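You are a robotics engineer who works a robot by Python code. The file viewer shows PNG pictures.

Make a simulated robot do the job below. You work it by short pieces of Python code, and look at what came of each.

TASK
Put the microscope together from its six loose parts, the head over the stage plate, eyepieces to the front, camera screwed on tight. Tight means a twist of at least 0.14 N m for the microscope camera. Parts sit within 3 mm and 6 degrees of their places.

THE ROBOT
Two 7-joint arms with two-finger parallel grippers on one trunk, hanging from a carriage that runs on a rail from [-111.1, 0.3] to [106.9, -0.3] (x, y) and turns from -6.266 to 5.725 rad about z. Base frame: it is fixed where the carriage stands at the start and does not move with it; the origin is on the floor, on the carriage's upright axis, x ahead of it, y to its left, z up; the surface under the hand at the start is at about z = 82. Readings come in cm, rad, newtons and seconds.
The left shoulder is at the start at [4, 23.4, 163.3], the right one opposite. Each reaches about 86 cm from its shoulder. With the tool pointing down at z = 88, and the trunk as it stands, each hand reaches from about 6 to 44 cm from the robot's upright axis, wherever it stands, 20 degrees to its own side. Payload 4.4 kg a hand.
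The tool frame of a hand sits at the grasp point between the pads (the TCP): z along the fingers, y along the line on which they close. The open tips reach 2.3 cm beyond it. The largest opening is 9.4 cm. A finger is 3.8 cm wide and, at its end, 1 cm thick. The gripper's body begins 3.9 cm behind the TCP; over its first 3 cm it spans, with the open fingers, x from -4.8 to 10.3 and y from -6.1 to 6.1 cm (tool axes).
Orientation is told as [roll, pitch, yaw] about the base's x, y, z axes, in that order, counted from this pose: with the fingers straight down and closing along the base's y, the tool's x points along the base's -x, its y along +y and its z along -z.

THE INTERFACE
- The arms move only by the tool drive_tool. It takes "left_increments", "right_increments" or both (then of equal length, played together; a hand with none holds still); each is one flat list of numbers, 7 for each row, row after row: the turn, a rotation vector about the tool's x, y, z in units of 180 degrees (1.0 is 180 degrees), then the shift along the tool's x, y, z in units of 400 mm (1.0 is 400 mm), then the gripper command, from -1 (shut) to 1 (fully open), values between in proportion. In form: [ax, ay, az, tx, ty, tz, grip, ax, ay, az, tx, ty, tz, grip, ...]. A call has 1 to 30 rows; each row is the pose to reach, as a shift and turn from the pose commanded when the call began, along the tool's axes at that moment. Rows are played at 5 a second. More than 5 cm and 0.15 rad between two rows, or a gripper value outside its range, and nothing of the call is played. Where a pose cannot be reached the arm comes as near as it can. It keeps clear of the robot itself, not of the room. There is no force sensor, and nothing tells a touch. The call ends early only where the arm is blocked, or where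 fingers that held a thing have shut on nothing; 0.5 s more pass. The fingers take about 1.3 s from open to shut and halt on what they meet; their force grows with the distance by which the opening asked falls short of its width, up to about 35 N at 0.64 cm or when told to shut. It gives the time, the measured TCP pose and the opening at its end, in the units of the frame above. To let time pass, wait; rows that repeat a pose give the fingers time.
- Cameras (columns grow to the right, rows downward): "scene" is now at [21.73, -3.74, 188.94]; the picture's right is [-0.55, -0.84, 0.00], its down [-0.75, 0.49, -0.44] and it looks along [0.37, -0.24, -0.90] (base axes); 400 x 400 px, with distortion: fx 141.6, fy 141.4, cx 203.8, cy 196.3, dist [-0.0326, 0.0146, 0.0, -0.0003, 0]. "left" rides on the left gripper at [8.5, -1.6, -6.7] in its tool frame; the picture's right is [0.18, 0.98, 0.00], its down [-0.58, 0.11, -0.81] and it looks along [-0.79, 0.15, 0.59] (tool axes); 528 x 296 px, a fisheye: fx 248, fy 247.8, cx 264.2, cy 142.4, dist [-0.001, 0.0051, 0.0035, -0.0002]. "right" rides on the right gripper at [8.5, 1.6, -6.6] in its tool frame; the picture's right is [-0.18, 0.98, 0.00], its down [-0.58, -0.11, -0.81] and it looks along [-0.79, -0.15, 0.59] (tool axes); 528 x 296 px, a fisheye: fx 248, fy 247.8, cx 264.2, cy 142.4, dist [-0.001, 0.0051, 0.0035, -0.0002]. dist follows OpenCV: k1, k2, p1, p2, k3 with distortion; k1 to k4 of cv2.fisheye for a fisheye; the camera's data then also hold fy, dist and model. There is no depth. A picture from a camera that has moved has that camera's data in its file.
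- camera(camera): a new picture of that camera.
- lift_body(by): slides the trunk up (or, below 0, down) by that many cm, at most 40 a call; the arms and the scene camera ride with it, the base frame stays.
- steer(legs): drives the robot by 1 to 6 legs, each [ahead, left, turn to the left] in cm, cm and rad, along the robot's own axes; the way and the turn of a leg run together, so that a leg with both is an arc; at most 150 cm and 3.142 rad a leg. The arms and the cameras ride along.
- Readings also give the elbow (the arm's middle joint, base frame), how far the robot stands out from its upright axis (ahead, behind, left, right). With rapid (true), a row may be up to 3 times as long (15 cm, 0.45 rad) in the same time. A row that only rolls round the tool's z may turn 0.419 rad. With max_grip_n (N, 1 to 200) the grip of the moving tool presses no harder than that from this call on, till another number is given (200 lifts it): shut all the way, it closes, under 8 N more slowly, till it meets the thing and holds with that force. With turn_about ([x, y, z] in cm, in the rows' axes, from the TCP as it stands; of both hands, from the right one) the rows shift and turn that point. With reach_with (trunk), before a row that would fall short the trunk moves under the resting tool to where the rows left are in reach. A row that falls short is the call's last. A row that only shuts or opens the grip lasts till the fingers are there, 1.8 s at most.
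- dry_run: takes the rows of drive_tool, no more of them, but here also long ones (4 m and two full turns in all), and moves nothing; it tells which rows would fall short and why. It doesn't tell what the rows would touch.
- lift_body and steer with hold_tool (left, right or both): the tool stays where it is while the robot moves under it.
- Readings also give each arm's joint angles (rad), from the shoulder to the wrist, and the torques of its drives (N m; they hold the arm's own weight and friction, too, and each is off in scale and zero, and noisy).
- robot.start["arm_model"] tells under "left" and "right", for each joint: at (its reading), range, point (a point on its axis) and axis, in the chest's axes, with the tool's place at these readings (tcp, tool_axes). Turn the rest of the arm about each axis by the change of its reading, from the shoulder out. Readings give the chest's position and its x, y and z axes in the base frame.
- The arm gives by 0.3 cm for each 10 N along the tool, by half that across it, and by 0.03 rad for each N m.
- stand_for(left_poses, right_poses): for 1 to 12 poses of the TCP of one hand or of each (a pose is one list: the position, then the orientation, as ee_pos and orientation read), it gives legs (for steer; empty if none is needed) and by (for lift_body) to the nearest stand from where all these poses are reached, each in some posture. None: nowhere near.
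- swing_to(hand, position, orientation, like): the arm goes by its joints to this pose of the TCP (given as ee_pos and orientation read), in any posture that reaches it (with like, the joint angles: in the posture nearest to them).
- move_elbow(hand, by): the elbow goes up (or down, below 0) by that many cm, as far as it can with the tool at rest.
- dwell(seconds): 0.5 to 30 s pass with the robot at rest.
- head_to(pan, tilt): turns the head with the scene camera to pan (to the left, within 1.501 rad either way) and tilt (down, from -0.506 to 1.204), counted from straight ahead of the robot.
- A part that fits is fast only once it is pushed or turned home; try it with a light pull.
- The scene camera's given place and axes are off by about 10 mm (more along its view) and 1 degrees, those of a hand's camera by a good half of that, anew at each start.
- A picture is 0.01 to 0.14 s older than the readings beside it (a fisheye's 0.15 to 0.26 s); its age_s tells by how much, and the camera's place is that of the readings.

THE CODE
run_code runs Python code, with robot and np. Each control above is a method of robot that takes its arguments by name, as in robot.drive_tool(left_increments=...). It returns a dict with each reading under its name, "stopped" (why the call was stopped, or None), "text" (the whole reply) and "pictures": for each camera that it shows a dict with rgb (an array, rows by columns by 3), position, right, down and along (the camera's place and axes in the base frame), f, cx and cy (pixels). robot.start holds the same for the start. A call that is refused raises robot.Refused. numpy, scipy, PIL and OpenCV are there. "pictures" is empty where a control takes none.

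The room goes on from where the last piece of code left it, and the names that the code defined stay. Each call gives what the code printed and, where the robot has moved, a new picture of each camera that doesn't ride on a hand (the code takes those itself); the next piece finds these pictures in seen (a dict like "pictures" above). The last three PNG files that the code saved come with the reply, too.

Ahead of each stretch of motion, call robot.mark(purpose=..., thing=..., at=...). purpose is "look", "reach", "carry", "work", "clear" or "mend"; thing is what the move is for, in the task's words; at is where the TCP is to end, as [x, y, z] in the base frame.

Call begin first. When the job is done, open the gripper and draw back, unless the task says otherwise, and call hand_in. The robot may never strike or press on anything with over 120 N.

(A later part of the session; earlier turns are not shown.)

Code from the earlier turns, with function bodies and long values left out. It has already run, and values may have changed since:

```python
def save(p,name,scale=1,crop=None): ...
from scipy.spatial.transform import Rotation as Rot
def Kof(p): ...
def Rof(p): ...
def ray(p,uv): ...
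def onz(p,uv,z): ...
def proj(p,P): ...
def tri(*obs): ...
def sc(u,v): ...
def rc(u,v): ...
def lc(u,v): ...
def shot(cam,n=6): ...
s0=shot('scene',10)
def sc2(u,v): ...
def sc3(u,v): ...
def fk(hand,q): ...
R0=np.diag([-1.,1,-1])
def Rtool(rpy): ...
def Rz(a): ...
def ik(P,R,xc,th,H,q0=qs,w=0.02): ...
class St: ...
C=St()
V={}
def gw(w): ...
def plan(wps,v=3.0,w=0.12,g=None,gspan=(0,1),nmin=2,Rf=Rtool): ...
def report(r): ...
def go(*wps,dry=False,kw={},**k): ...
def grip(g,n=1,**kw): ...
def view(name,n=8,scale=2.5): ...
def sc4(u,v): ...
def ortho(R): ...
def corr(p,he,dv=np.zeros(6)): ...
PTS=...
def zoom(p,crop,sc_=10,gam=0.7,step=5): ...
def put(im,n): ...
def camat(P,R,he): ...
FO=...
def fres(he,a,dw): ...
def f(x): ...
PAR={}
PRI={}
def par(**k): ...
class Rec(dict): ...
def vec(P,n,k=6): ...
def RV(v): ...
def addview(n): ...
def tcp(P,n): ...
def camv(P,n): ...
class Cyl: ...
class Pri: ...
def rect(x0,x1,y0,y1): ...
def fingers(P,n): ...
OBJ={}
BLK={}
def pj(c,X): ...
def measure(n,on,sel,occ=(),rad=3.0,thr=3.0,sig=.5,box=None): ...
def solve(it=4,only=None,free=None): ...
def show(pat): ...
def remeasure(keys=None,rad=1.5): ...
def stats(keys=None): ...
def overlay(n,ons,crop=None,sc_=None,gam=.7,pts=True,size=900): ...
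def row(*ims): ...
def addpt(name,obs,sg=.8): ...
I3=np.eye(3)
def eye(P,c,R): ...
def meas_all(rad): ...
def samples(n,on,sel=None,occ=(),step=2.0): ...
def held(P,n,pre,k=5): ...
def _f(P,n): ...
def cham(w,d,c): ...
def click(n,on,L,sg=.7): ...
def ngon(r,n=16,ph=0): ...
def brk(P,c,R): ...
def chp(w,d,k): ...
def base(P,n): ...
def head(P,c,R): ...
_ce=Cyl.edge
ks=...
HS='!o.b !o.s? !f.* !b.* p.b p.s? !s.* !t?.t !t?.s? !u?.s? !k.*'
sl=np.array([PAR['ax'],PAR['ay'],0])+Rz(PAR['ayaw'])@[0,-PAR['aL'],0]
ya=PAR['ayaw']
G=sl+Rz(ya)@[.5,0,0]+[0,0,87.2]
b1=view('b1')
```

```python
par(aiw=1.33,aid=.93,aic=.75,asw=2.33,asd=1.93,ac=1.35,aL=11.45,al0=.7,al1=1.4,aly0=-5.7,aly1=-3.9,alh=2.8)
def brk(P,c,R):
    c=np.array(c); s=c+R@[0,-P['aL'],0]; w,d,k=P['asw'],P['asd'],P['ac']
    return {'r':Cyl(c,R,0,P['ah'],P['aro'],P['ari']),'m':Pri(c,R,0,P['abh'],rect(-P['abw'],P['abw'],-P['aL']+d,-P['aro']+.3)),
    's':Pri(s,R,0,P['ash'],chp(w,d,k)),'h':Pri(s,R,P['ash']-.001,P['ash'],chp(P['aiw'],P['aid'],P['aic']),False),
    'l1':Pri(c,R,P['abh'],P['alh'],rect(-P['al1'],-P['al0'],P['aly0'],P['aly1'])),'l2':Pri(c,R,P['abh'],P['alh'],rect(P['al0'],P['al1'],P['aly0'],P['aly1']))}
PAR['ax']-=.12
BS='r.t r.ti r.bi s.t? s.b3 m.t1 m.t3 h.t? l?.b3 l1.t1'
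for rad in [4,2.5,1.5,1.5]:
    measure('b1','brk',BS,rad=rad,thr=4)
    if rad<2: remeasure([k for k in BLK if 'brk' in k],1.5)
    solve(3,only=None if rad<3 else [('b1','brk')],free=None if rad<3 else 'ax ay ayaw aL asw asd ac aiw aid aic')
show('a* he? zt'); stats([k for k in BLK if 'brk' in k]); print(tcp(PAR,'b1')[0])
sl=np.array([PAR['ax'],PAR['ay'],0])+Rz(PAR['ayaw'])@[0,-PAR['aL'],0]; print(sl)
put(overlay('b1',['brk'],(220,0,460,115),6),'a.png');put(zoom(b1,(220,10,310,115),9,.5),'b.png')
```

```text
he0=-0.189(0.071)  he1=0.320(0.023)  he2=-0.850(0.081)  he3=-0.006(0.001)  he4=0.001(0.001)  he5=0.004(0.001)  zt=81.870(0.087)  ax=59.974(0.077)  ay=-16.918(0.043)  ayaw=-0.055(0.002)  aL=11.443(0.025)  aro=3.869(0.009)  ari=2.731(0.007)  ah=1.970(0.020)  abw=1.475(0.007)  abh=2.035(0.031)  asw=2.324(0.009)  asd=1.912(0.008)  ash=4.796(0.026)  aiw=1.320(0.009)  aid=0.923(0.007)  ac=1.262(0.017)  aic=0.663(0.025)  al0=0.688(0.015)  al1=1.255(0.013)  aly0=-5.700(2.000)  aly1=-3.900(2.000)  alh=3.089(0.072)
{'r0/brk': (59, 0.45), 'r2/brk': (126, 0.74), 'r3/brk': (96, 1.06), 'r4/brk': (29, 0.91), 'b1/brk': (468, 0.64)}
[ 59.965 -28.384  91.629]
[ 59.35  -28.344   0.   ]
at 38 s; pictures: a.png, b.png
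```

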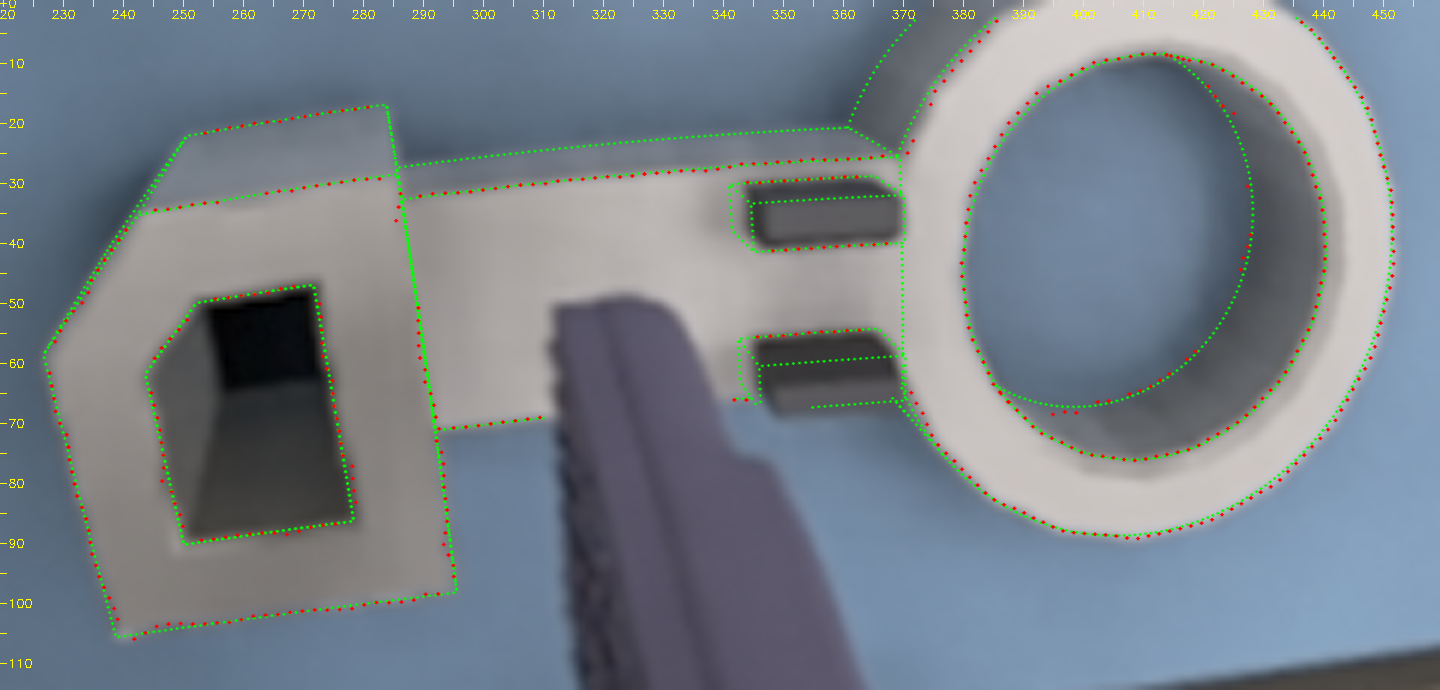

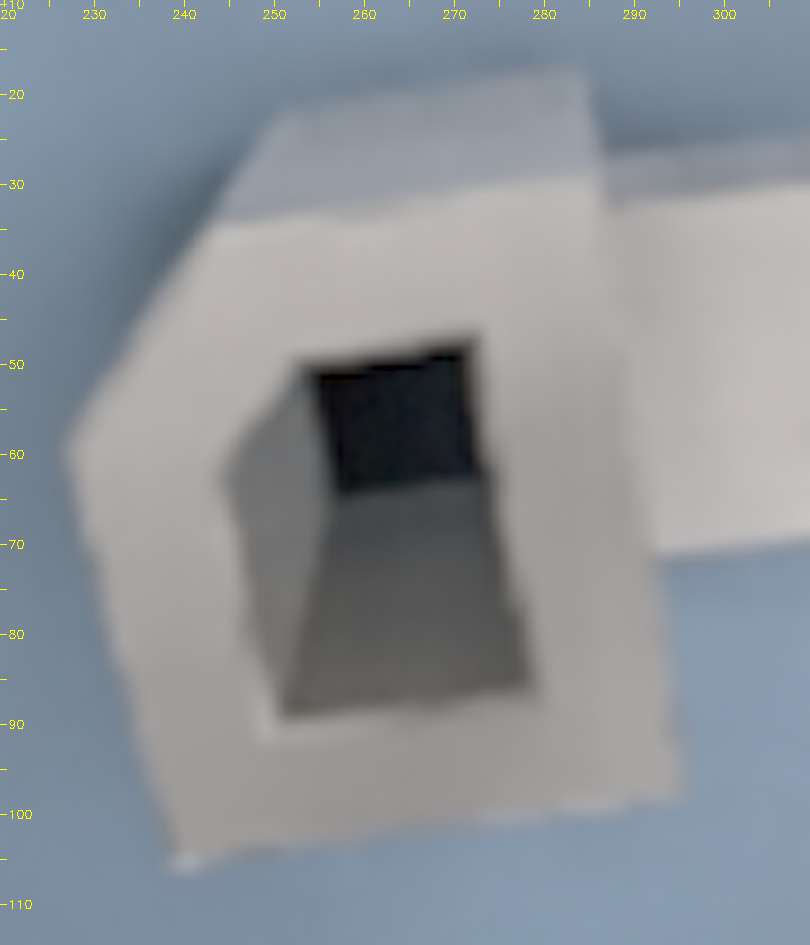

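```python
par(ach=(.2,.1),alh=3.5,aly0=-5.55)
def brk(P,c,R):
    c=np.array(c); s=c+R@[0,-P['aL'],0]; w,d,k=P['asw'],P['asd'],P['ac']
    return {'r':Cyl(c,R,0,P['ah'],P['aro'],P['ari']+P['ach']),'i':Cyl(c,R,0,P['ah']-P['ach'],P['aro']-.1,P['ari']),'m':Pri(c,R,0,P['abh'],rect(-P['abw'],P['abw'],-P['aL']+d,-P['aro']+.3)),
    's':Pri(s,R,0,P['ash'],chp(w,d,k)),'h':Pri(s,R,P['ash']-.001,P['ash'],chp(P['aiw'],P['aid'],P['aic']),False),
    'l1':Pri(c,R,P['abh'],P['alh'],rect(-P['al1'],-P['al0'],P['aly0'],P['aly1'])),'l2':Pri(c,R,P['abh'],P['alh'],rect(P['al0'],P['al1'],P['aly0'],P['aly1']))}
BS='r.t i.ti s.t? s.b3 m.t1 m.t3 h.t? l?.b3 l?.t1'
for n in ['r0','r2','r3','r4']: BLK[(n,'brk')].args['sel']=BLK[(n,'brk')].args['sel'].replace('r.ti','')
BLK[('b1','brk')].args['sel']=BS
for i in range(2): remeasure([k for k in BLK if 'brk' in k],1.5); solve(3)
show('a*'); stats([k for k in BLK if 'brk' in k])
sl=np.array([PAR['ax'],PAR['ay'],0])+Rz(PAR['ayaw'])@[0,-PAR['aL'],0]; ya=PAR['ayaw']; G=sl+Rz(ya)@[.5,0,0]+[0,0,87.25]; print(sl,G)
d=G-tcp(PAR,'b1')[0]
r=go((C.p+d,(0,.3,ya)),v=1.5)
r=grip(-1,max_grip_n=200)
b2=view('b2'); addview('b2')
put(overlay('b2',['brk','head'],(160,0,528,170),3),'a.png')
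```

```text
ax=60.008(0.078)  ay=-16.903(0.044)  ayaw=-0.057(0.002)  aL=11.496(0.026)  aro=3.852(0.009)  ari=2.756(0.008)  ah=1.959(0.032)  abw=1.479(0.007)  abh=1.967(0.036)  asw=2.326(0.009)  asd=1.912(0.008)  ash=4.769(0.030)  aiw=1.320(0.009)  aid=0.922(0.007)  ac=1.262(0.017)  aic=0.660(0.025)  al0=0.712(0.014)  al1=1.277(0.014)  aly0=-5.436(1.999)  aly1=-3.799(1.997)  alh=3.256(0.057)  ach=0.165(0.015)
{'r0/brk': (49, 0.46), 'r2/brk': (71, 0.41), 'r3/brk': (56, 0.49), 'r4/brk': (29, 0.92), 'b1/brk': (453, 0.52)}
[ 59.354 -28.381   0.   ] [ 59.854 -28.409  87.25 ]
t=39.2 stop=None cmd=[ 59.863 -28.423  87.332] [ 0.     0.3   -0.057] err=[0.027 0.083 0.088] rot=[-0.001 -0.002  0.   ] w=5.82
   fk-cmd [-0.142  0.04   0.071] elbow [36.04, -29.77, 118.52] out [47.7, 9.4, 58.5, 36.2] chest [21.89, -0.06, 154.3] [21.86, 0.05, 0.005]
   q [ 0.19   0.19  -0.204  0.998  0.281 -1.457  0.119] tau [16.03, 3.11, 1.37, 8.87, 0.04, -0.24, -0.08]
t=40.3 stop=None cmd=[ 59.863 -28.423  87.332] [ 0.     0.3   -0.057] err=[0.037 0.083 0.088] rot=[-0.001 -0.002  0.   ] w=3.85
   fk-cmd [-0.132  0.04   0.071] elbow [36.04, -29.77, 118.52] out [47.7, 9.4, 58.5, 36.2] chest [21.9, -0.06, 154.3] [21.86, 0.05, 0.005]
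   q [ 0.19   0.19  -0.204  0.998  0.281 -1.457  0.119] tau [17.01, 2.84, 1.18, 7.76, -0.11, -0.34, -0.06]
at 40 s; pictures: scene, r.png, a.png
```

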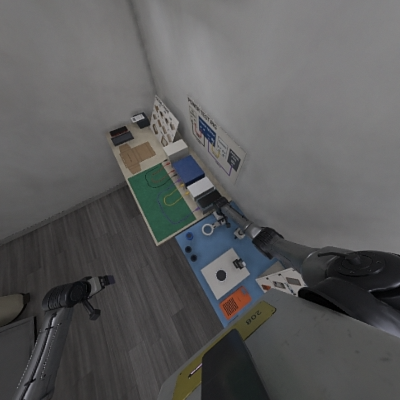

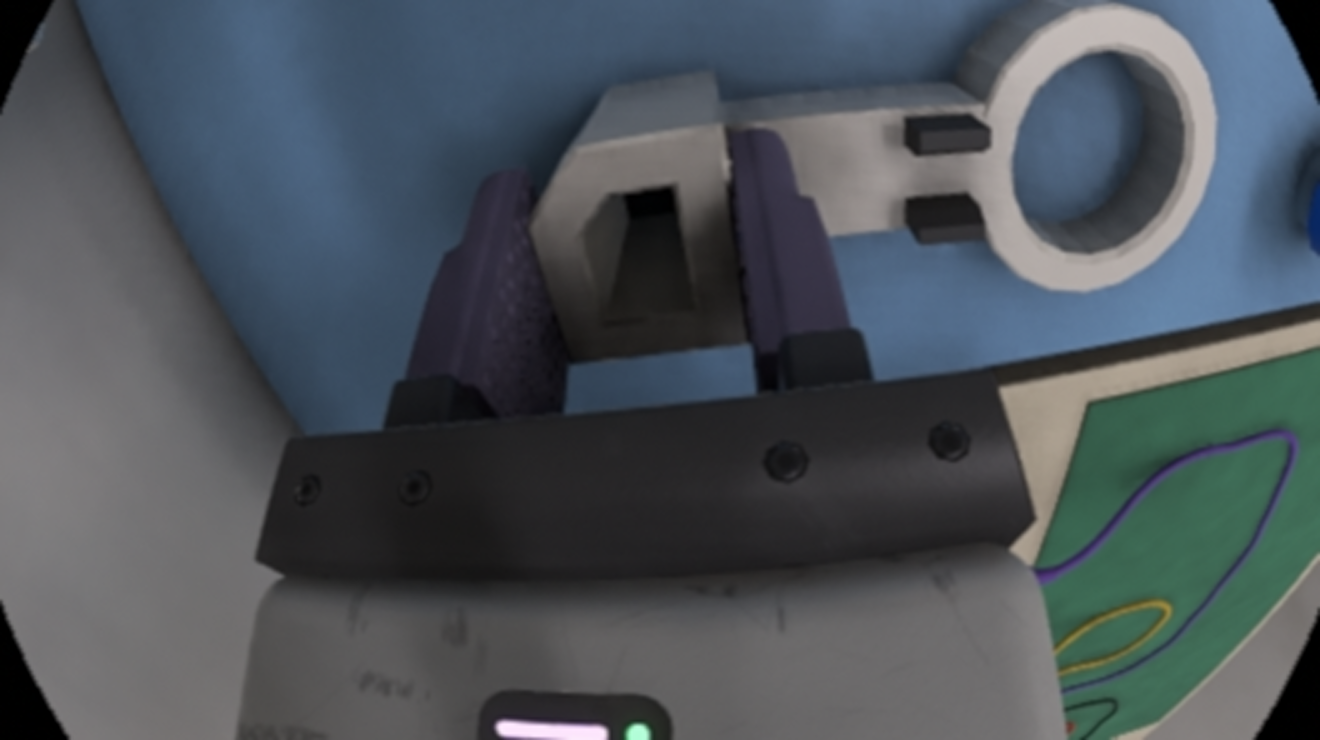

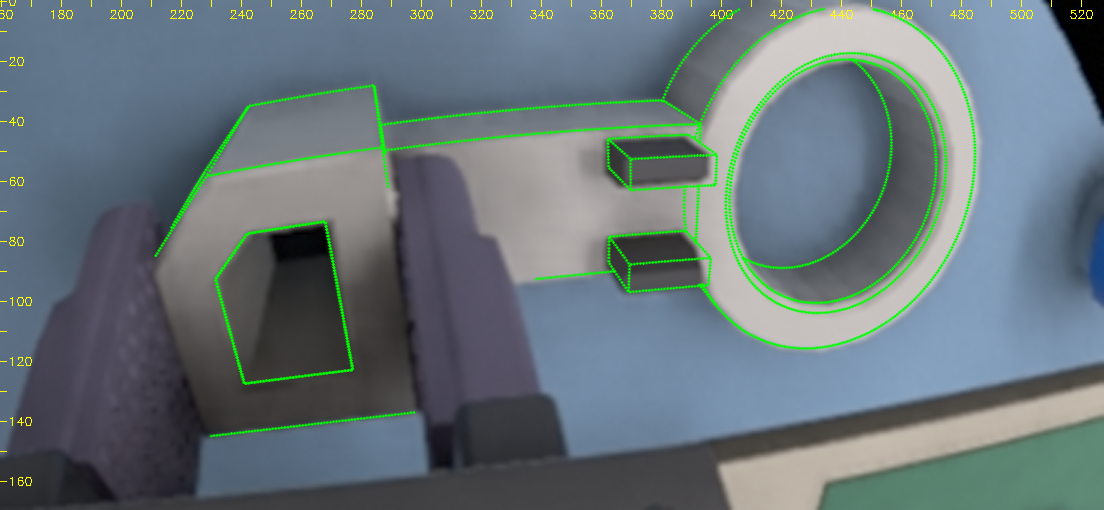

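```python
robot.mark(purpose='carry',thing='bracket (microscope arm)',at=[33.6,-20.3,100.2])
t,R=tcp(PAR,'b2'); Rb=Rz(PAR['ayaw']); d=R.T@(sl+[0,0,PAR['zt']]-t); rv=Rot.from_matrix(R.T@Rb@R0).as_rotvec()
for i in range(3): par(**{f'ah{i}':(d[i],.5),f'ah{i+3}':(rv[i],.05)})
def _f(P,n):
    c,R=held(P,n,'ah',6); return brk(P,c+R@[0,P['aL'],0],R)
OBJ['brkH']=_f
r=robot.lift_body(by=6); C.p=C.p+[0,0,6]; report(r)
r=go(((56.5,-25.5,101.5),(0,.3,-.04)),((46,-19,108.7),(0,.3,-.015)),((34.6,-16.2,109.0),(0,.3,-.004)),v=2.6)
b3=view('b3'); addview('b3'); PAR['cz']=100.9
put(overlay('b3',['brkH','base','plateS','head'],(60,0,528,170),3),'a.png')
```

```text
t=41.6 stop=None cmd=[ 59.863 -28.423  93.332] [ 0.     0.3   -0.057] err=[0.057 0.133 0.018] rot=[ 0.001 -0.001 -0.   ] w=3.85
   fk-cmd [-0.033 -0.011 -0.093] elbow [36.04, -30.05, 124.75] out [47.6, 9.4, 58.5, 36.3] chest [22.0, -0.08, 160.27] [21.85, 0.05, 0.005]
   q [ 0.194  0.192 -0.209  0.988  0.288 -1.452  0.119] tau [18.19, 3.15, 1.84, 10.0, 0.38, -0.41, -0.14]
t=45.2 stop=None cmd=[ 34.6 -16.2 109. ] [ 0.     0.3   -0.004] err=[0.01 0.03 0.07] rot=[ 0.002 -0.    -0.001] w=3.85
   fk-cmd [ 0.098 -0.082  0.022] elbow [10.04, -29.95, 127.34] out [43.7, 19.9, 58.5, 36.5] chest [22.01, -0.08, 160.27] [21.85, 0.05, 0.005]
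   q [-0.531  0.201 -0.379  2.155  0.103 -1.862  0.45 ] tau [-2.28, 0.02, -0.9, 12.11, 0.49, -0.31, -0.12]
at 45 s; pictures: scene, r.png, a.png
```

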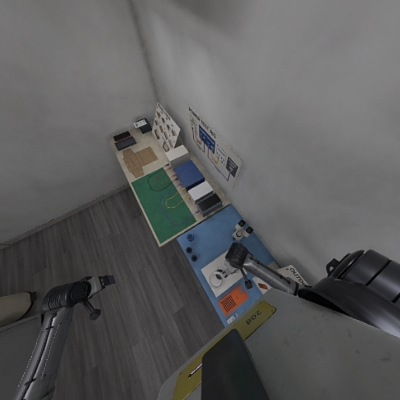

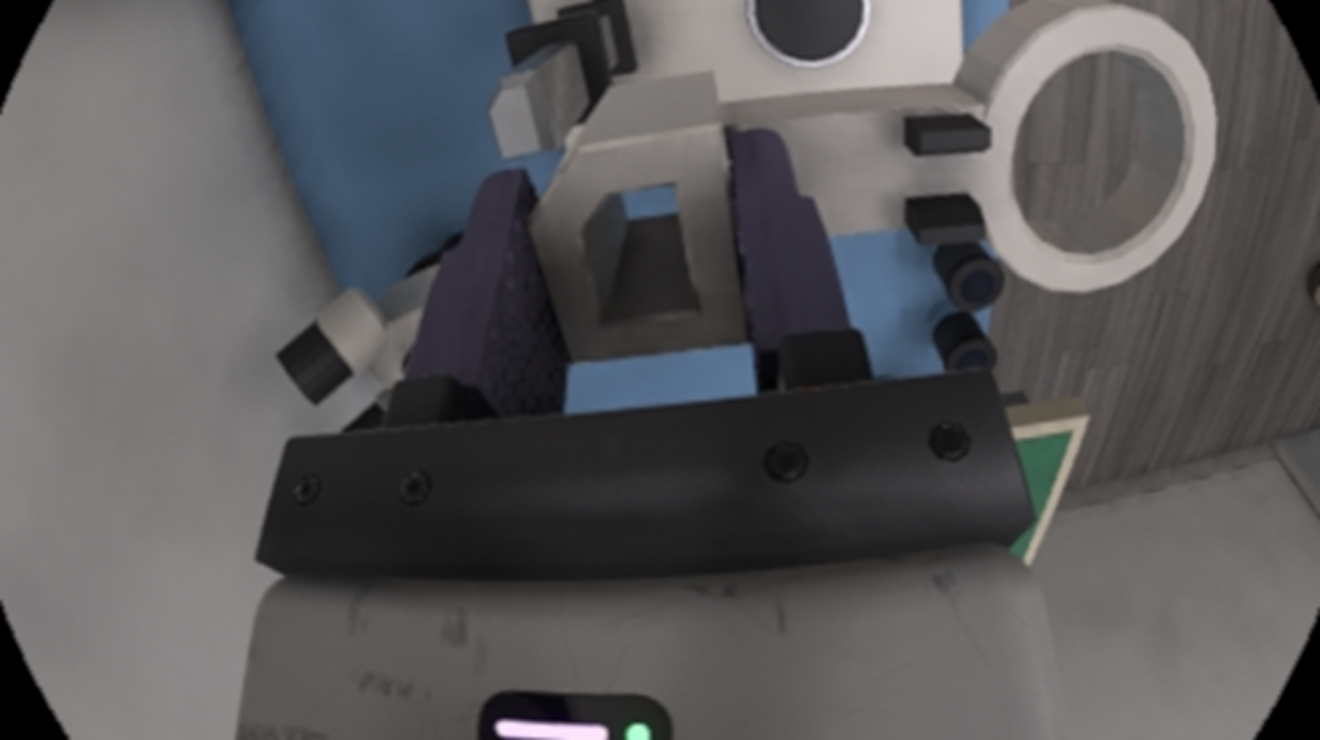

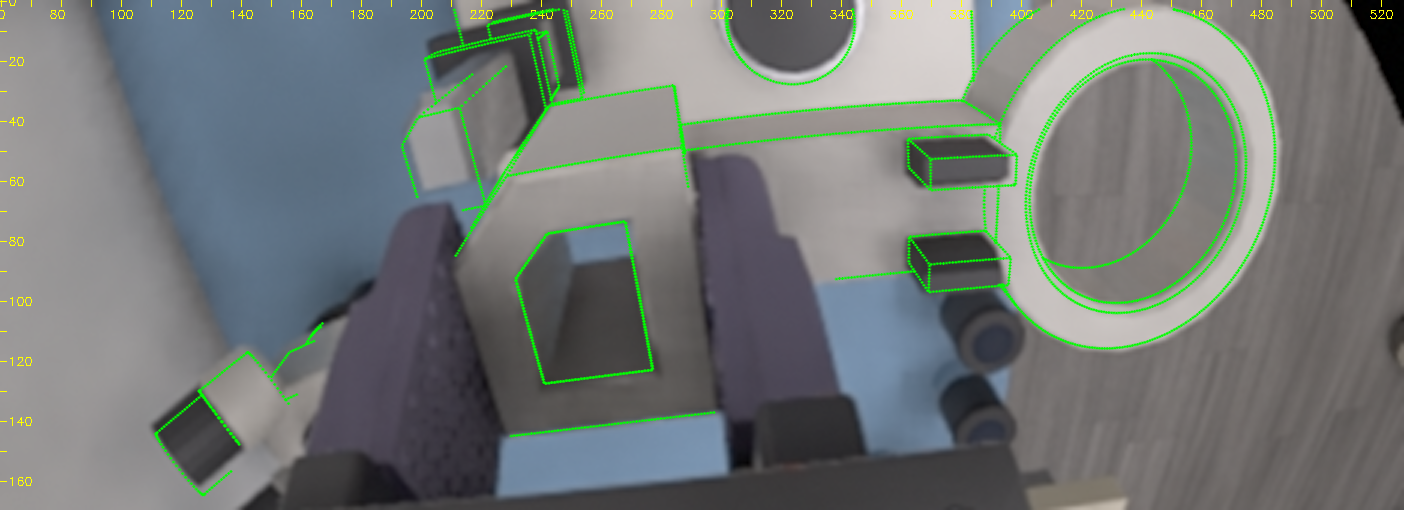

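```python
par(sx=33.09,sy=-8.71,sz=(.26,.05))
PTS['gm']['b3']=(1073,431);PTS['b2']['b3']=(1090,414)
for k in ['gm','b2']: addpt(k,{a:rc(*b) for a,b in PTS[k].items()},.8)
BH='r.t i.ti s.t? s.b3 m.t1 m.t3 h.t? l?.b3 l?.t1'
for rad in [5,3,1.5,1.5]:
    measure('b3','base','b.t? f.b? f.t0 k.b3 k.t0',occ=['brkH'],rad=rad,thr=4)
    measure('b3','head','!t?.t !t?.s? t?.b',occ=['brkH'],rad=rad,thr=4)
    measure('b3','e1','m.b !m.s? !c.t',occ=['brkH','e2'],rad=rad,thr=5);measure('b3','e2','m.b !m.s? !c.t',occ=['brkH','e1'],rad=rad,thr=5)
    measure('b3','brkH',BH,rad=min(rad,3),thr=3);measure('b2','brkH',BH,rad=min(rad,3),thr=3)
    solve(3,only=None if rad<2 else [k for k in BLK if k[0] in('b3','b2')],free=None if rad<2 else 'vb3* ah?')
stats([k for k in BLK if k[0] in('b3','b2','b1') or 'base' in k]); show('he? a* vb3* c* k* b*'); print(tcp(PAR,'b3')[0],held(PAR,'b3','ah',6))
put(row(overlay('b3',['base','brkH'],(188,0,262,72),9),zoom(b3,(188,0,262,72),9,.8)),'a.png'); put(overlay('b3',['brkH','base','plateS','e1','e2'],(200,0,500,160),5),'b.png')
```

```text
{'r0/base': (48, 0.23), 'r1/base': (188, 0.26), 'r3/base': (13, 0.72), 'r8/base': (456, 0.3), 'r9/base': (440, 0.21), 'r14/base': (396, 0.2), 'b1/brk': (453, 0.44), 'b3/base': (51, 0.5), 'b3/head': (39, 0.33), 'b3/e1': (33, 0.67), 'b3/e2': (24, 0.62), 'b3/brkH': (495, 0.42), 'b2/brkH': (501, 0.38)}
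he0=-0.088(0.067)  he1=0.343(0.022)  he2=-0.967(0.076)  he3=-0.007(0.001)  he4=0.001(0.001)  he5=0.005(0.001)  bx=32.906(0.072)  by=-11.675(0.033)  bw=8.949(0.028)  bl=11.962(0.022)  byaw=-0.005(0.002)  bz=83.620(0.084)  cx=32.960(0.073)  cy=-20.320(0.080)  cw=1.323(0.025)  cd=0.892(0.089)  cch=0.679(0.168)  cz=101.496(0.787)  kw=2.128(0.011)  kd=1.744(0.015)  kz0=93.331(0.082)  kz1=94.766(0.082)  ky=-20.224(0.037)  bz2=83.801(0.085)  kx=32.879(0.067)  ax=59.909(0.073)  ay=-16.898(0.042)  ayaw=-0.058(0.002)  aL=11.493(0.023)  aro=3.865(0.008)  ari=2.753(0.006)  ah=1.976(0.029)  abw=1.478(0.005)  abh=2.048(0.025)  asw=2.321(0.007)  asd=1.926(0.007)  ash=4.804(0.026)  aiw=1.325(0.006)  aid=0.922(0.004)  ac=1.279(0.010)  aic=0.628(0.012)  al0=0.680(0.007)  al1=1.276(0.007)  aly0=-5.939(1.545)  aly1=-4.703(1.557)  alh=3.331(0.031)  ach=0.133(0.006)  ah0=-0.991(0.067)  ah3=-0.004(0.001)  ah1=0.009(0.019)  ah4=-0.297(0.001)  ah2=5.320(0.080)  ah5=-0.001(0.002)  vb3_0=0.402(0.038)  vb3_1=-0.096(0.038)  vb3_2=-0.026(0.039)  vb3_3=-0.000(0.001)  vb3_4=-0.001(0.001)  vb3_5=0.000(0.001)
[ 35.012 -16.266 109.044] (array([ 34.388, -16.246, 103.669]), array([[ 1.   ,  0.004,  0.002],
       [-0.004,  1.   , -0.006],
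       [-0.003,  0.006,  1.   ]]))
at 45 s; pictures: a.png, b.png
```

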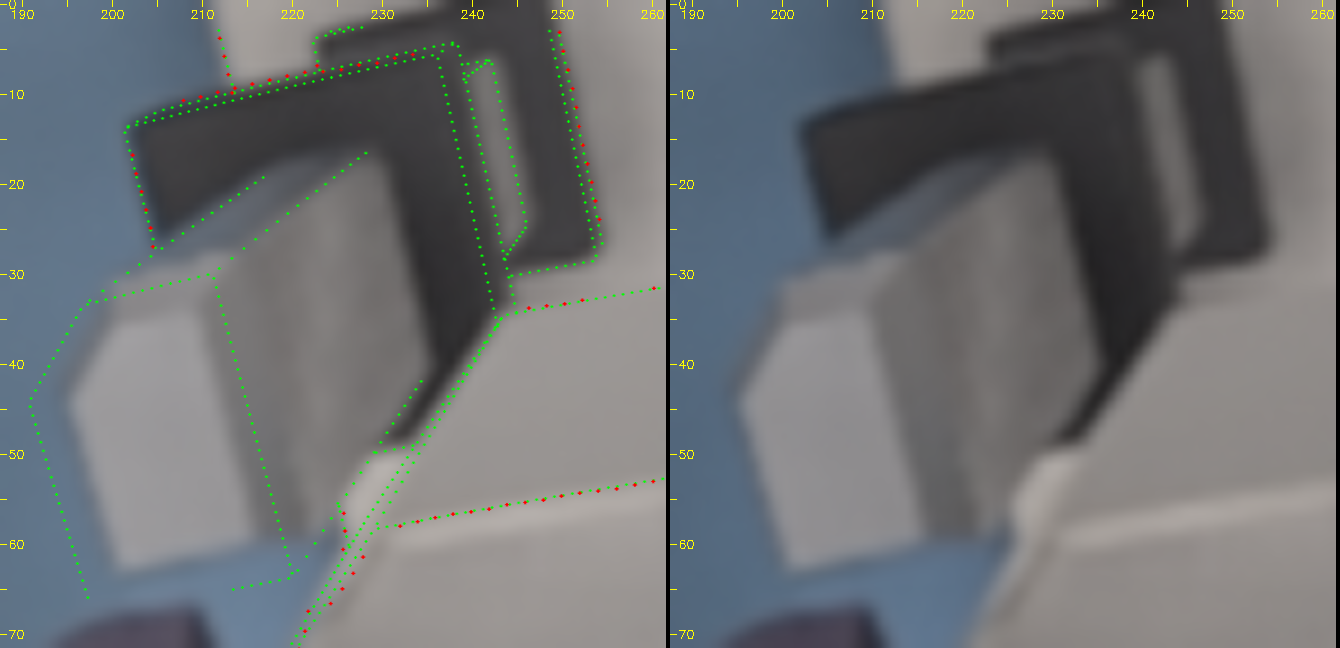

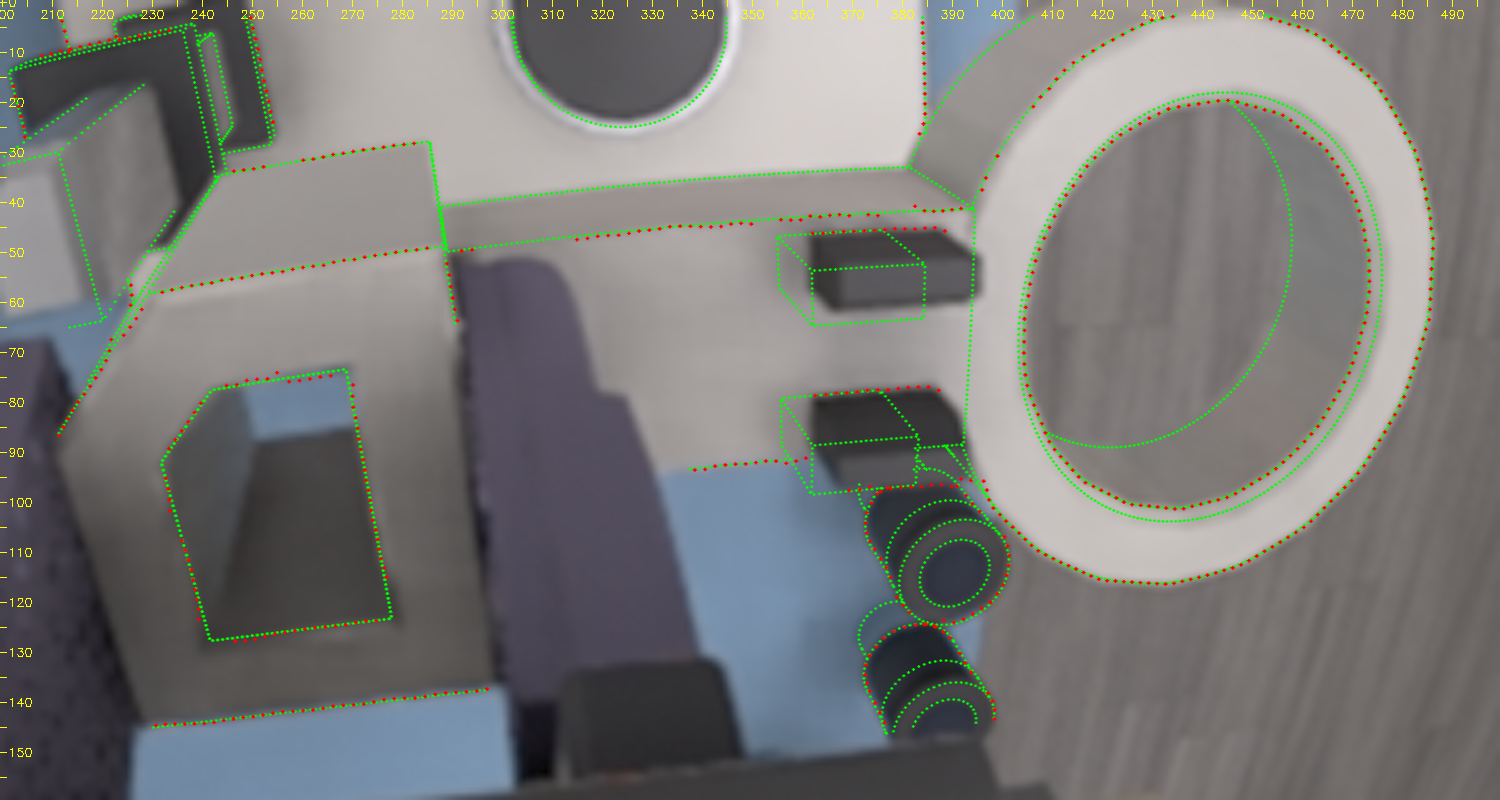

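```python
par(aly0=(-5.5,.05),aly1=(-3.95,.05),fzt=(2.3,.5),cti=(.25,.2),cth=(.6,.3),cz=(100.6,1)); PRI['fdw']=(0,.2)
FO+=[(3.02,1,-1,(217.3,64.3),.5),(3.02,1,1,(281.3,53.8),.5),(5.69,1,-1,(193.3,70.3),.5),(5.69,1,1,(310.2,50.2),.5),(5.69,-1,-1,(215.8,116.5),.5)]
def _f(P):
    c=camat(np.zeros(3),np.eye(3),vec(P,'he'))
    return np.concatenate([(proj(c,[sx*P['fa'],sy*(w/2+P['fdw']),P['fzt']])-uv)/sg for w,sx,sy,uv,sg in FO])
BLK[('fing','pts')]=_f
_base2=base
def base(P,n):
    d=_base2(P,n); i=P['cti']; d['T']=Pri([P['cx'],P['cy'],0],Rz(P['byaw']),P['cz'],P['cz']+P['cth'],chp(P['cw']-i,P['cd']-i,P['cch']-.586*i))
    d['p']=Cyl([P['sx'],P['sy'],P['bz']+P['sz']],I3,0,P['plh'],P['plr']); return d
OBJ['base']=base; PAR['sx']=32.9;PAR['sy']=-8.66
BLK[('col','c')]=lambda P: np.array([(P['cx']-P['kx'])/.03,(P['cy']-P['ky'])/.03])
k1=click('b3','base',[('T','v0',1,(194.8,44.5)),('T','v1',1,(200.7,63.2)),('T','v2',1,(215.8,59.6)),('T','v3',1,(209,33.3)),('T','v4',1,(200,35.5))],.6)
k2=click('r0','base',[('T','v2',1,(384.1,8.7)),('T','v1',1,(371.7,8.8))],.6)
solve(5)
for i in range(2):
    measure('b3','base','b.t? f.b? f.t0 f.t1 k.b3 k.t0 T.t? c.v2 p.t',occ=['brkH'],rad=1.5,thr=3); remeasure([k for k in BLK if k[0] in('b3','b2')]); solve(3)
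stats(); show('he? f* zt c* k* b* s?'); print({n:vec(PAR,f'v{n}_',3) for n in V if f'v{n}_0' in PAR}); print(tcp(PAR,'b3')[0],held(PAR,'b3','ah',6))
put(overlay('b3',['base','brkH'],(188,0,262,72),12),'a.png')
```

```text
{'fing/pts': (24, 0.6), 'pt/gm': (10, 0.56), 'pt/b2': (10, 0.28), 'pt/tb': (6, 0.35), 'pt/far': (10, 0.72), 'r0/plate': (44, 0.52), 'r0/e1': (42, 0.67), 'r0/e2': (34, 0.78), 'r1/plate': (48, 0.51), 'r2/plate': (33, 0.14), 'r2/e1': (49, 0.43), 'r2/e2': (53, 0.31), 'r3/plate': (95, 0.27), 'r3/e1': (122, 0.35), 'r3/e2': (11, 0.24), 'r0/base': (48, 0.25), 'r1/base': (188, 0.26), 'r3/base': (13, 0.85), 'r4/plate2': (111, 0.32), 'r4/e1': (152, 0.34), 'r5/e1': (86, 0.2), 'r5/plate3': (114, 0.25), 'r6/e2': (79, 0.2), 'r5/e2': (87, 0.26), 'r6/plate3': (153, 0.3), 'r7/e2': (88, 0.22), 'r8/base': (456, 0.27), 'r8/plateH': (132, 0.19), 'r9/base': (440, 0.21), 'r9/plateH': (64, 0.29), 'r14/base': (396, 0.22), 'r0/brk': (49, 0.45), 'r2/brk': (71, 0.39), 'r3/brk': (56, 0.44), 'r4/brk': (29, 0.88), 'r0/head': (174, 0.39), 'r2/head': (180, 0.36), 'r3/head': (121, 0.21), 'r6/head': (109, 0.6), 'r8/head': (32, 0.5), 'b1/brk': (453, 0.46), 'b3/base': (127, 0.3), 'b3/head': (38, 0.3), 'b3/e1': (30, 0.64), 'b3/e2': (22, 0.6), 'b3/brkH': (487, 0.41), 'b2/brkH': (485, 0.38), 'col/c': (2, 0.37), 'click/b3/base': (10, 0.56), 'click/r0/base': (4, 0.77)}
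he0=-0.115(0.058)  he1=0.333(0.019)  he2=-1.146(0.131)  he3=-0.006(0.001)  he4=0.001(0.001)  he5=0.004(0.001)  fa=1.803(0.017)  fdw=0.059(0.026)  zt=82.135(0.131)  bx=32.937(0.067)  by=-11.685(0.031)  bw=8.942(0.028)  bl=11.964(0.022)  byaw=-0.004(0.002)  bz=83.795(0.132)  cx=32.921(0.063)  cy=-20.234(0.036)  cw=1.306(0.008)  cd=0.903(0.010)  cch=0.688(0.029)  cz=101.154(0.317)  fw=2.137(0.007)  fd=1.731(0.010)  fh=1.228(0.031)  kw=2.124(0.011)  kd=1.749(0.014)  kz0=93.507(0.132)  kz1=94.943(0.132)  fy=-20.242(0.036)  ky=-20.237(0.035)  sx=32.964(0.067)  sy=-8.759(0.037)  sz=0.273(0.049)  bz2=83.973(0.133)  fz=85.040(0.133)  kx=32.909(0.062)  fzt=2.096(0.144)  cti=0.294(0.009)  cth=0.643(0.288)
{'r0': array([-0.01 , -0.109,  0.018]), 'r1': array([ 0.057,  0.008, -0.006]), 'r2': array([-0.089,  0.04 , -0.018]), 'r3': array([-0.147,  0.01 , -0.009]), 'r4': array([0.068, 0.052, 0.012]), 'r5': array([ 0.087, -0.106,  0.021]), 'r6': array([-0.141,  0.026, -0.052]), 'r7': array([-0.05 ,  0.057, -0.014]), 'r8': array([-0.011,  0.035, -0.054]), 'r9': array([-0.088,  0.011, -0.018]), 'r10': array([ 0.085,  0.055, -0.137]), 'r11': array([ 0.079,  0.132, -0.015]), 'r12': array([ 0.007,  0.08 , -0.204]), 'r13': array([-0.19 ,  0.004, -0.157]), 'r14': array([0.005, 0.124, 0.035]), 'r15': array([-0.072,  0.015, -0.171]), 'r16': array([-0.06 , -0.085, -0.094]), 'b1': array([-0.048, -0.094,  0.071]), 'b2': array([0., 0., 0.]), 'b3': array([ 0.371, -0.108,  0.002])}
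[ 34.981 -16.278 109.072] (array([ 34.428, -16.265, 103.855]), array([[ 1.   ,  0.004,  0.003],
       [-0.004,  1.   , -0.006],
       [-0.003,  0.006,  1.   ]]))
at 45 s; pictures: a.png
```

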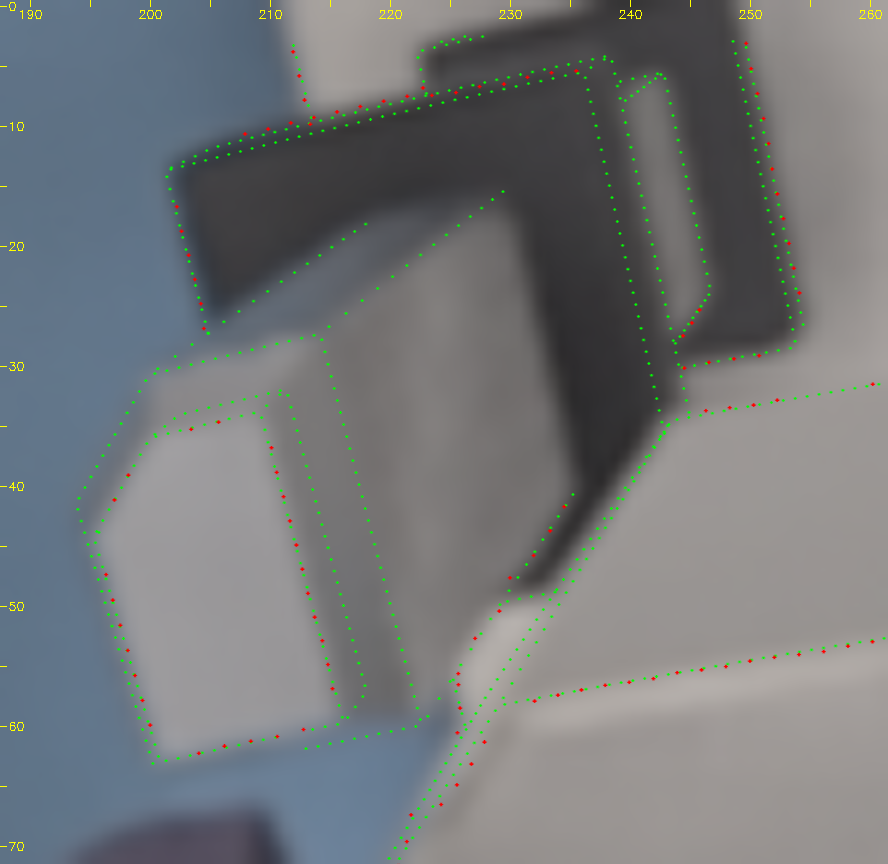

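```python
for n in V:
    for i in range(3): PRI[f'v{n}_{i}']=(0,.08 if n[0]=='r' else .2)
_addview=addview
def addview(n):
    _addview(n)
    for i in range(3): PRI[f'v{n}_{i}']=(0,.2); PRI[f'v{n}_{i+3}']=(0,.0015)
BLK[('touch','z')]=lambda P: np.array([(tcp(P,'r5')[0][2]+.07-2.3-(P['zt']+P['plh']+.04))/.06])
solve(3); show('he? zt c* k*')
def aim(n,cur,cs,Rs=None):
    c,R=cur; t,_=tcp(PAR,n); dR=np.eye(3) if Rs is None else Rs@R.T; p0,o0=V[n]['cmd']
    p=p0+(np.array(cs)+dR@(t-c)-t); o=Rot.from_matrix(dR@Rtool(o0)@R0).as_euler('xyz'); o[2]+=2*np.pi*np.round((o0[2]-o[2])/(2*np.pi)); return p,o
top=PAR['cz']+PAR['cth']
p,o=aim('b3',held(PAR,'b3','ah',6),[PAR['cx'],PAR['cy'],top+.5],Rz(PAR['byaw'])); print(p,o)
r=go((p+[.2,.6,.7],o),(p,o),v=1.3)
b4=view('b4'); addview('b4')
for i in range(3): PAR[f'vb4_{i}']=PAR[f'vb3_{i}']
def locb(n,rads=(5,3,1.5,1.5)):
    for rad in rads:
        measure(n,'base','b.t? f.b? f.t0 k.b3 k.t0 p.t',occ=['brkH'],rad=rad,thr=4)
        measure(n,'head','!t?.t !t?.s? t?.b !o.b',occ=['brkH'],rad=rad,thr=4)
        measure(n,'e1','m.b !m.s? !c.t',occ=['brkH','e2'],rad=rad,thr=5);measure(n,'e2','m.b !m.s? !c.t',occ=['brkH','e1'],rad=rad,thr=5)
        measure(n,'brkH',BH,rad=2,thr=3)
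        solve(4,only=[k for k in BLK if k[0]==n],free=f'v{n}_*')
    stats([k for k in BLK if k[0]==n]); c,R=held(PAR,n,'ah',6); print(tcp(PAR,n)[0],c-[PAR['cx'],PAR['cy'],PAR['kz1']],Rot.from_matrix(R@Rz(-PAR['byaw'])).as_rotvec())
    put(overlay(n,['brkH','base','head','e1','e2'],(100,0,500,170),4),'a.png')
locb('b4')
```

```text
he0=-0.134(0.059)  he1=0.328(0.020)  he2=-1.108(0.073)  he3=-0.006(0.001)  he4=0.001(0.001)  he5=0.004(0.001)  zt=82.116(0.075)  cx=32.972(0.065)  cy=-20.256(0.038)  cw=1.307(0.008)  cd=0.903(0.010)  cch=0.687(0.029)  cz=101.141(0.301)  kw=2.123(0.011)  kd=1.753(0.014)  kz0=93.475(0.076)  kz1=94.911(0.076)  ky=-20.259(0.037)  kx=32.959(0.064)  cti=0.296(0.009)  cth=0.646(0.287)
[ 33.061 -20.124 107.477] [-0.006  0.296 -0.006]
t=46.7 stop=None cmd=[ 33.061 -20.124 107.477] [-0.006  0.296 -0.006] err=[ 0.159  0.054 -0.007] rot=[0.003 0.003 0.001] w=3.85
   fk-cmd [ 0.093 -0.052 -0.004] elbow [8.08, -32.47, 128.29] out [43.7, 21.5, 58.5, 39.3] chest [22.02, -0.09, 160.27] [21.86, 0.05, 0.005]
   q [-0.592  0.269 -0.307  2.14   0.157 -1.775  0.414] tau [-4.2, 1.5, -0.26, 12.04, 0.41, -0.3, -0.14]
{'b4/base': (113, 0.53), 'b4/head': (9, 0.28), 'b4/e1': (28, 0.51), 'b4/e2': (16, 0.92), 'b4/brkH': (501, 0.49)}
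[ 33.202 -20.054 107.57 ] [-0.309  0.186  7.398] [ 0.001  0.002 -0.   ]
at 47 s; pictures: scene, r.png, a.png
```

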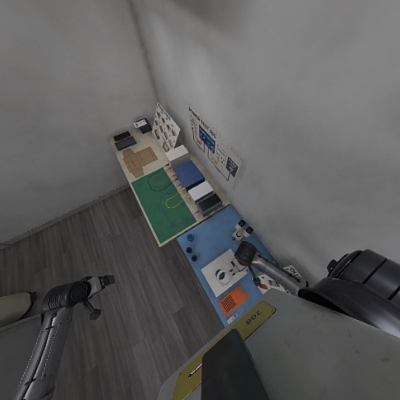

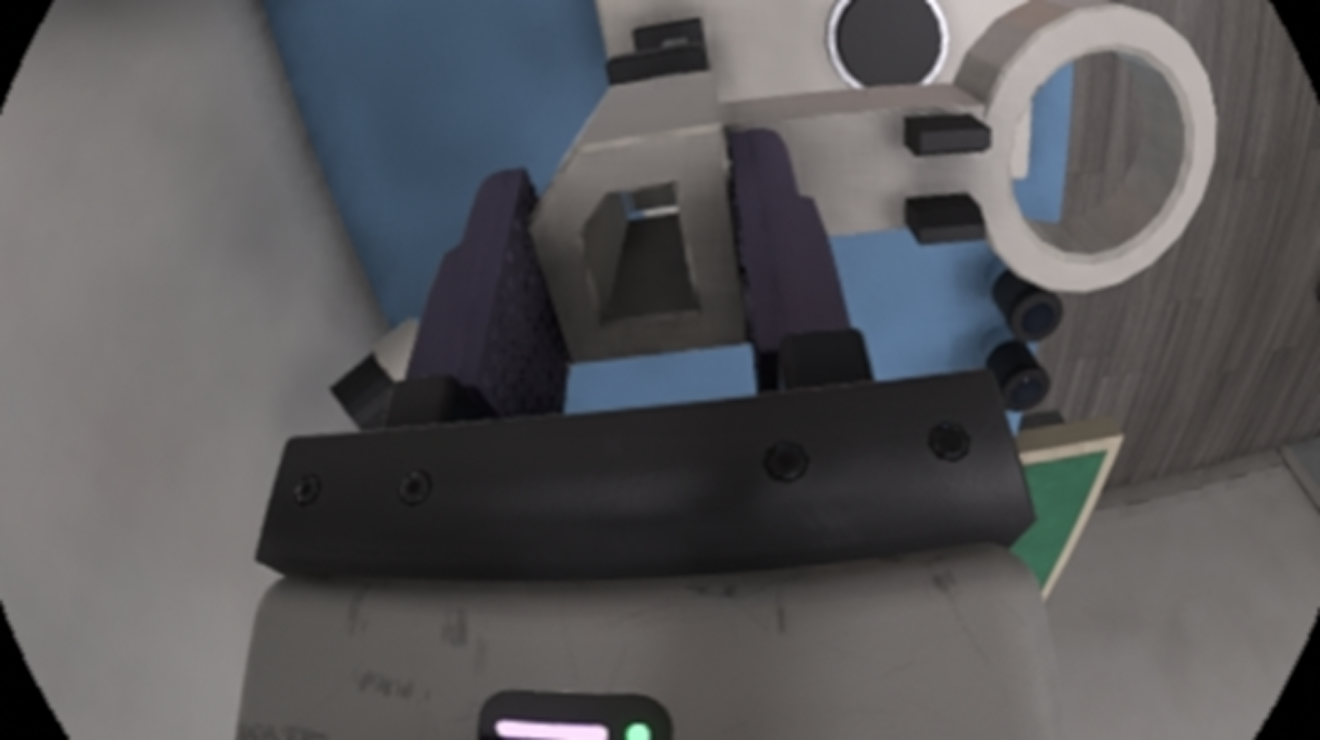

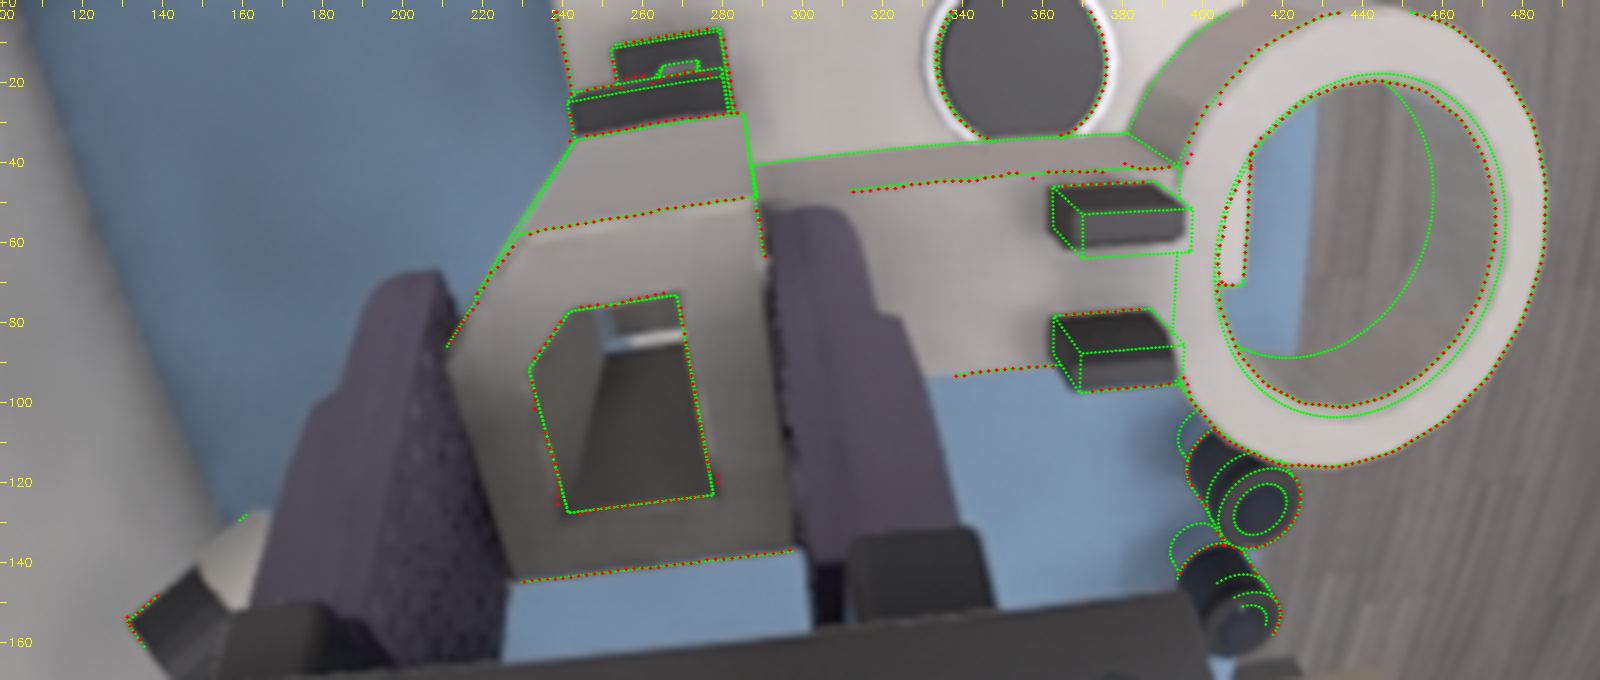

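```python
print(b3['age_s'],b4['age_s'])
b5=view('b5'); addview('b5'); print(b5['age_s'],b5['position'],b4['position'])
locb('b5')
put(row(zoom(b4,(230,0,295,100),8),zoom(b5,(230,0,295,100),8)),'b.png')
```

```text
0.191 0.187
0.187 [ 27.18 -18.61 116.2 ] [ 27.18 -18.61 116.2 ]
{'b5/base': (113, 0.53), 'b5/head': (9, 0.27), 'b5/e1': (27, 0.52), 'b5/e2': (16, 0.91), 'b5/brkH': (501, 0.49)}
[ 33.196 -20.054 107.569] [-0.313  0.186  7.397] [ 0.001  0.002 -0.   ]
at 47 s; pictures: r.png, a.png, b.png
```

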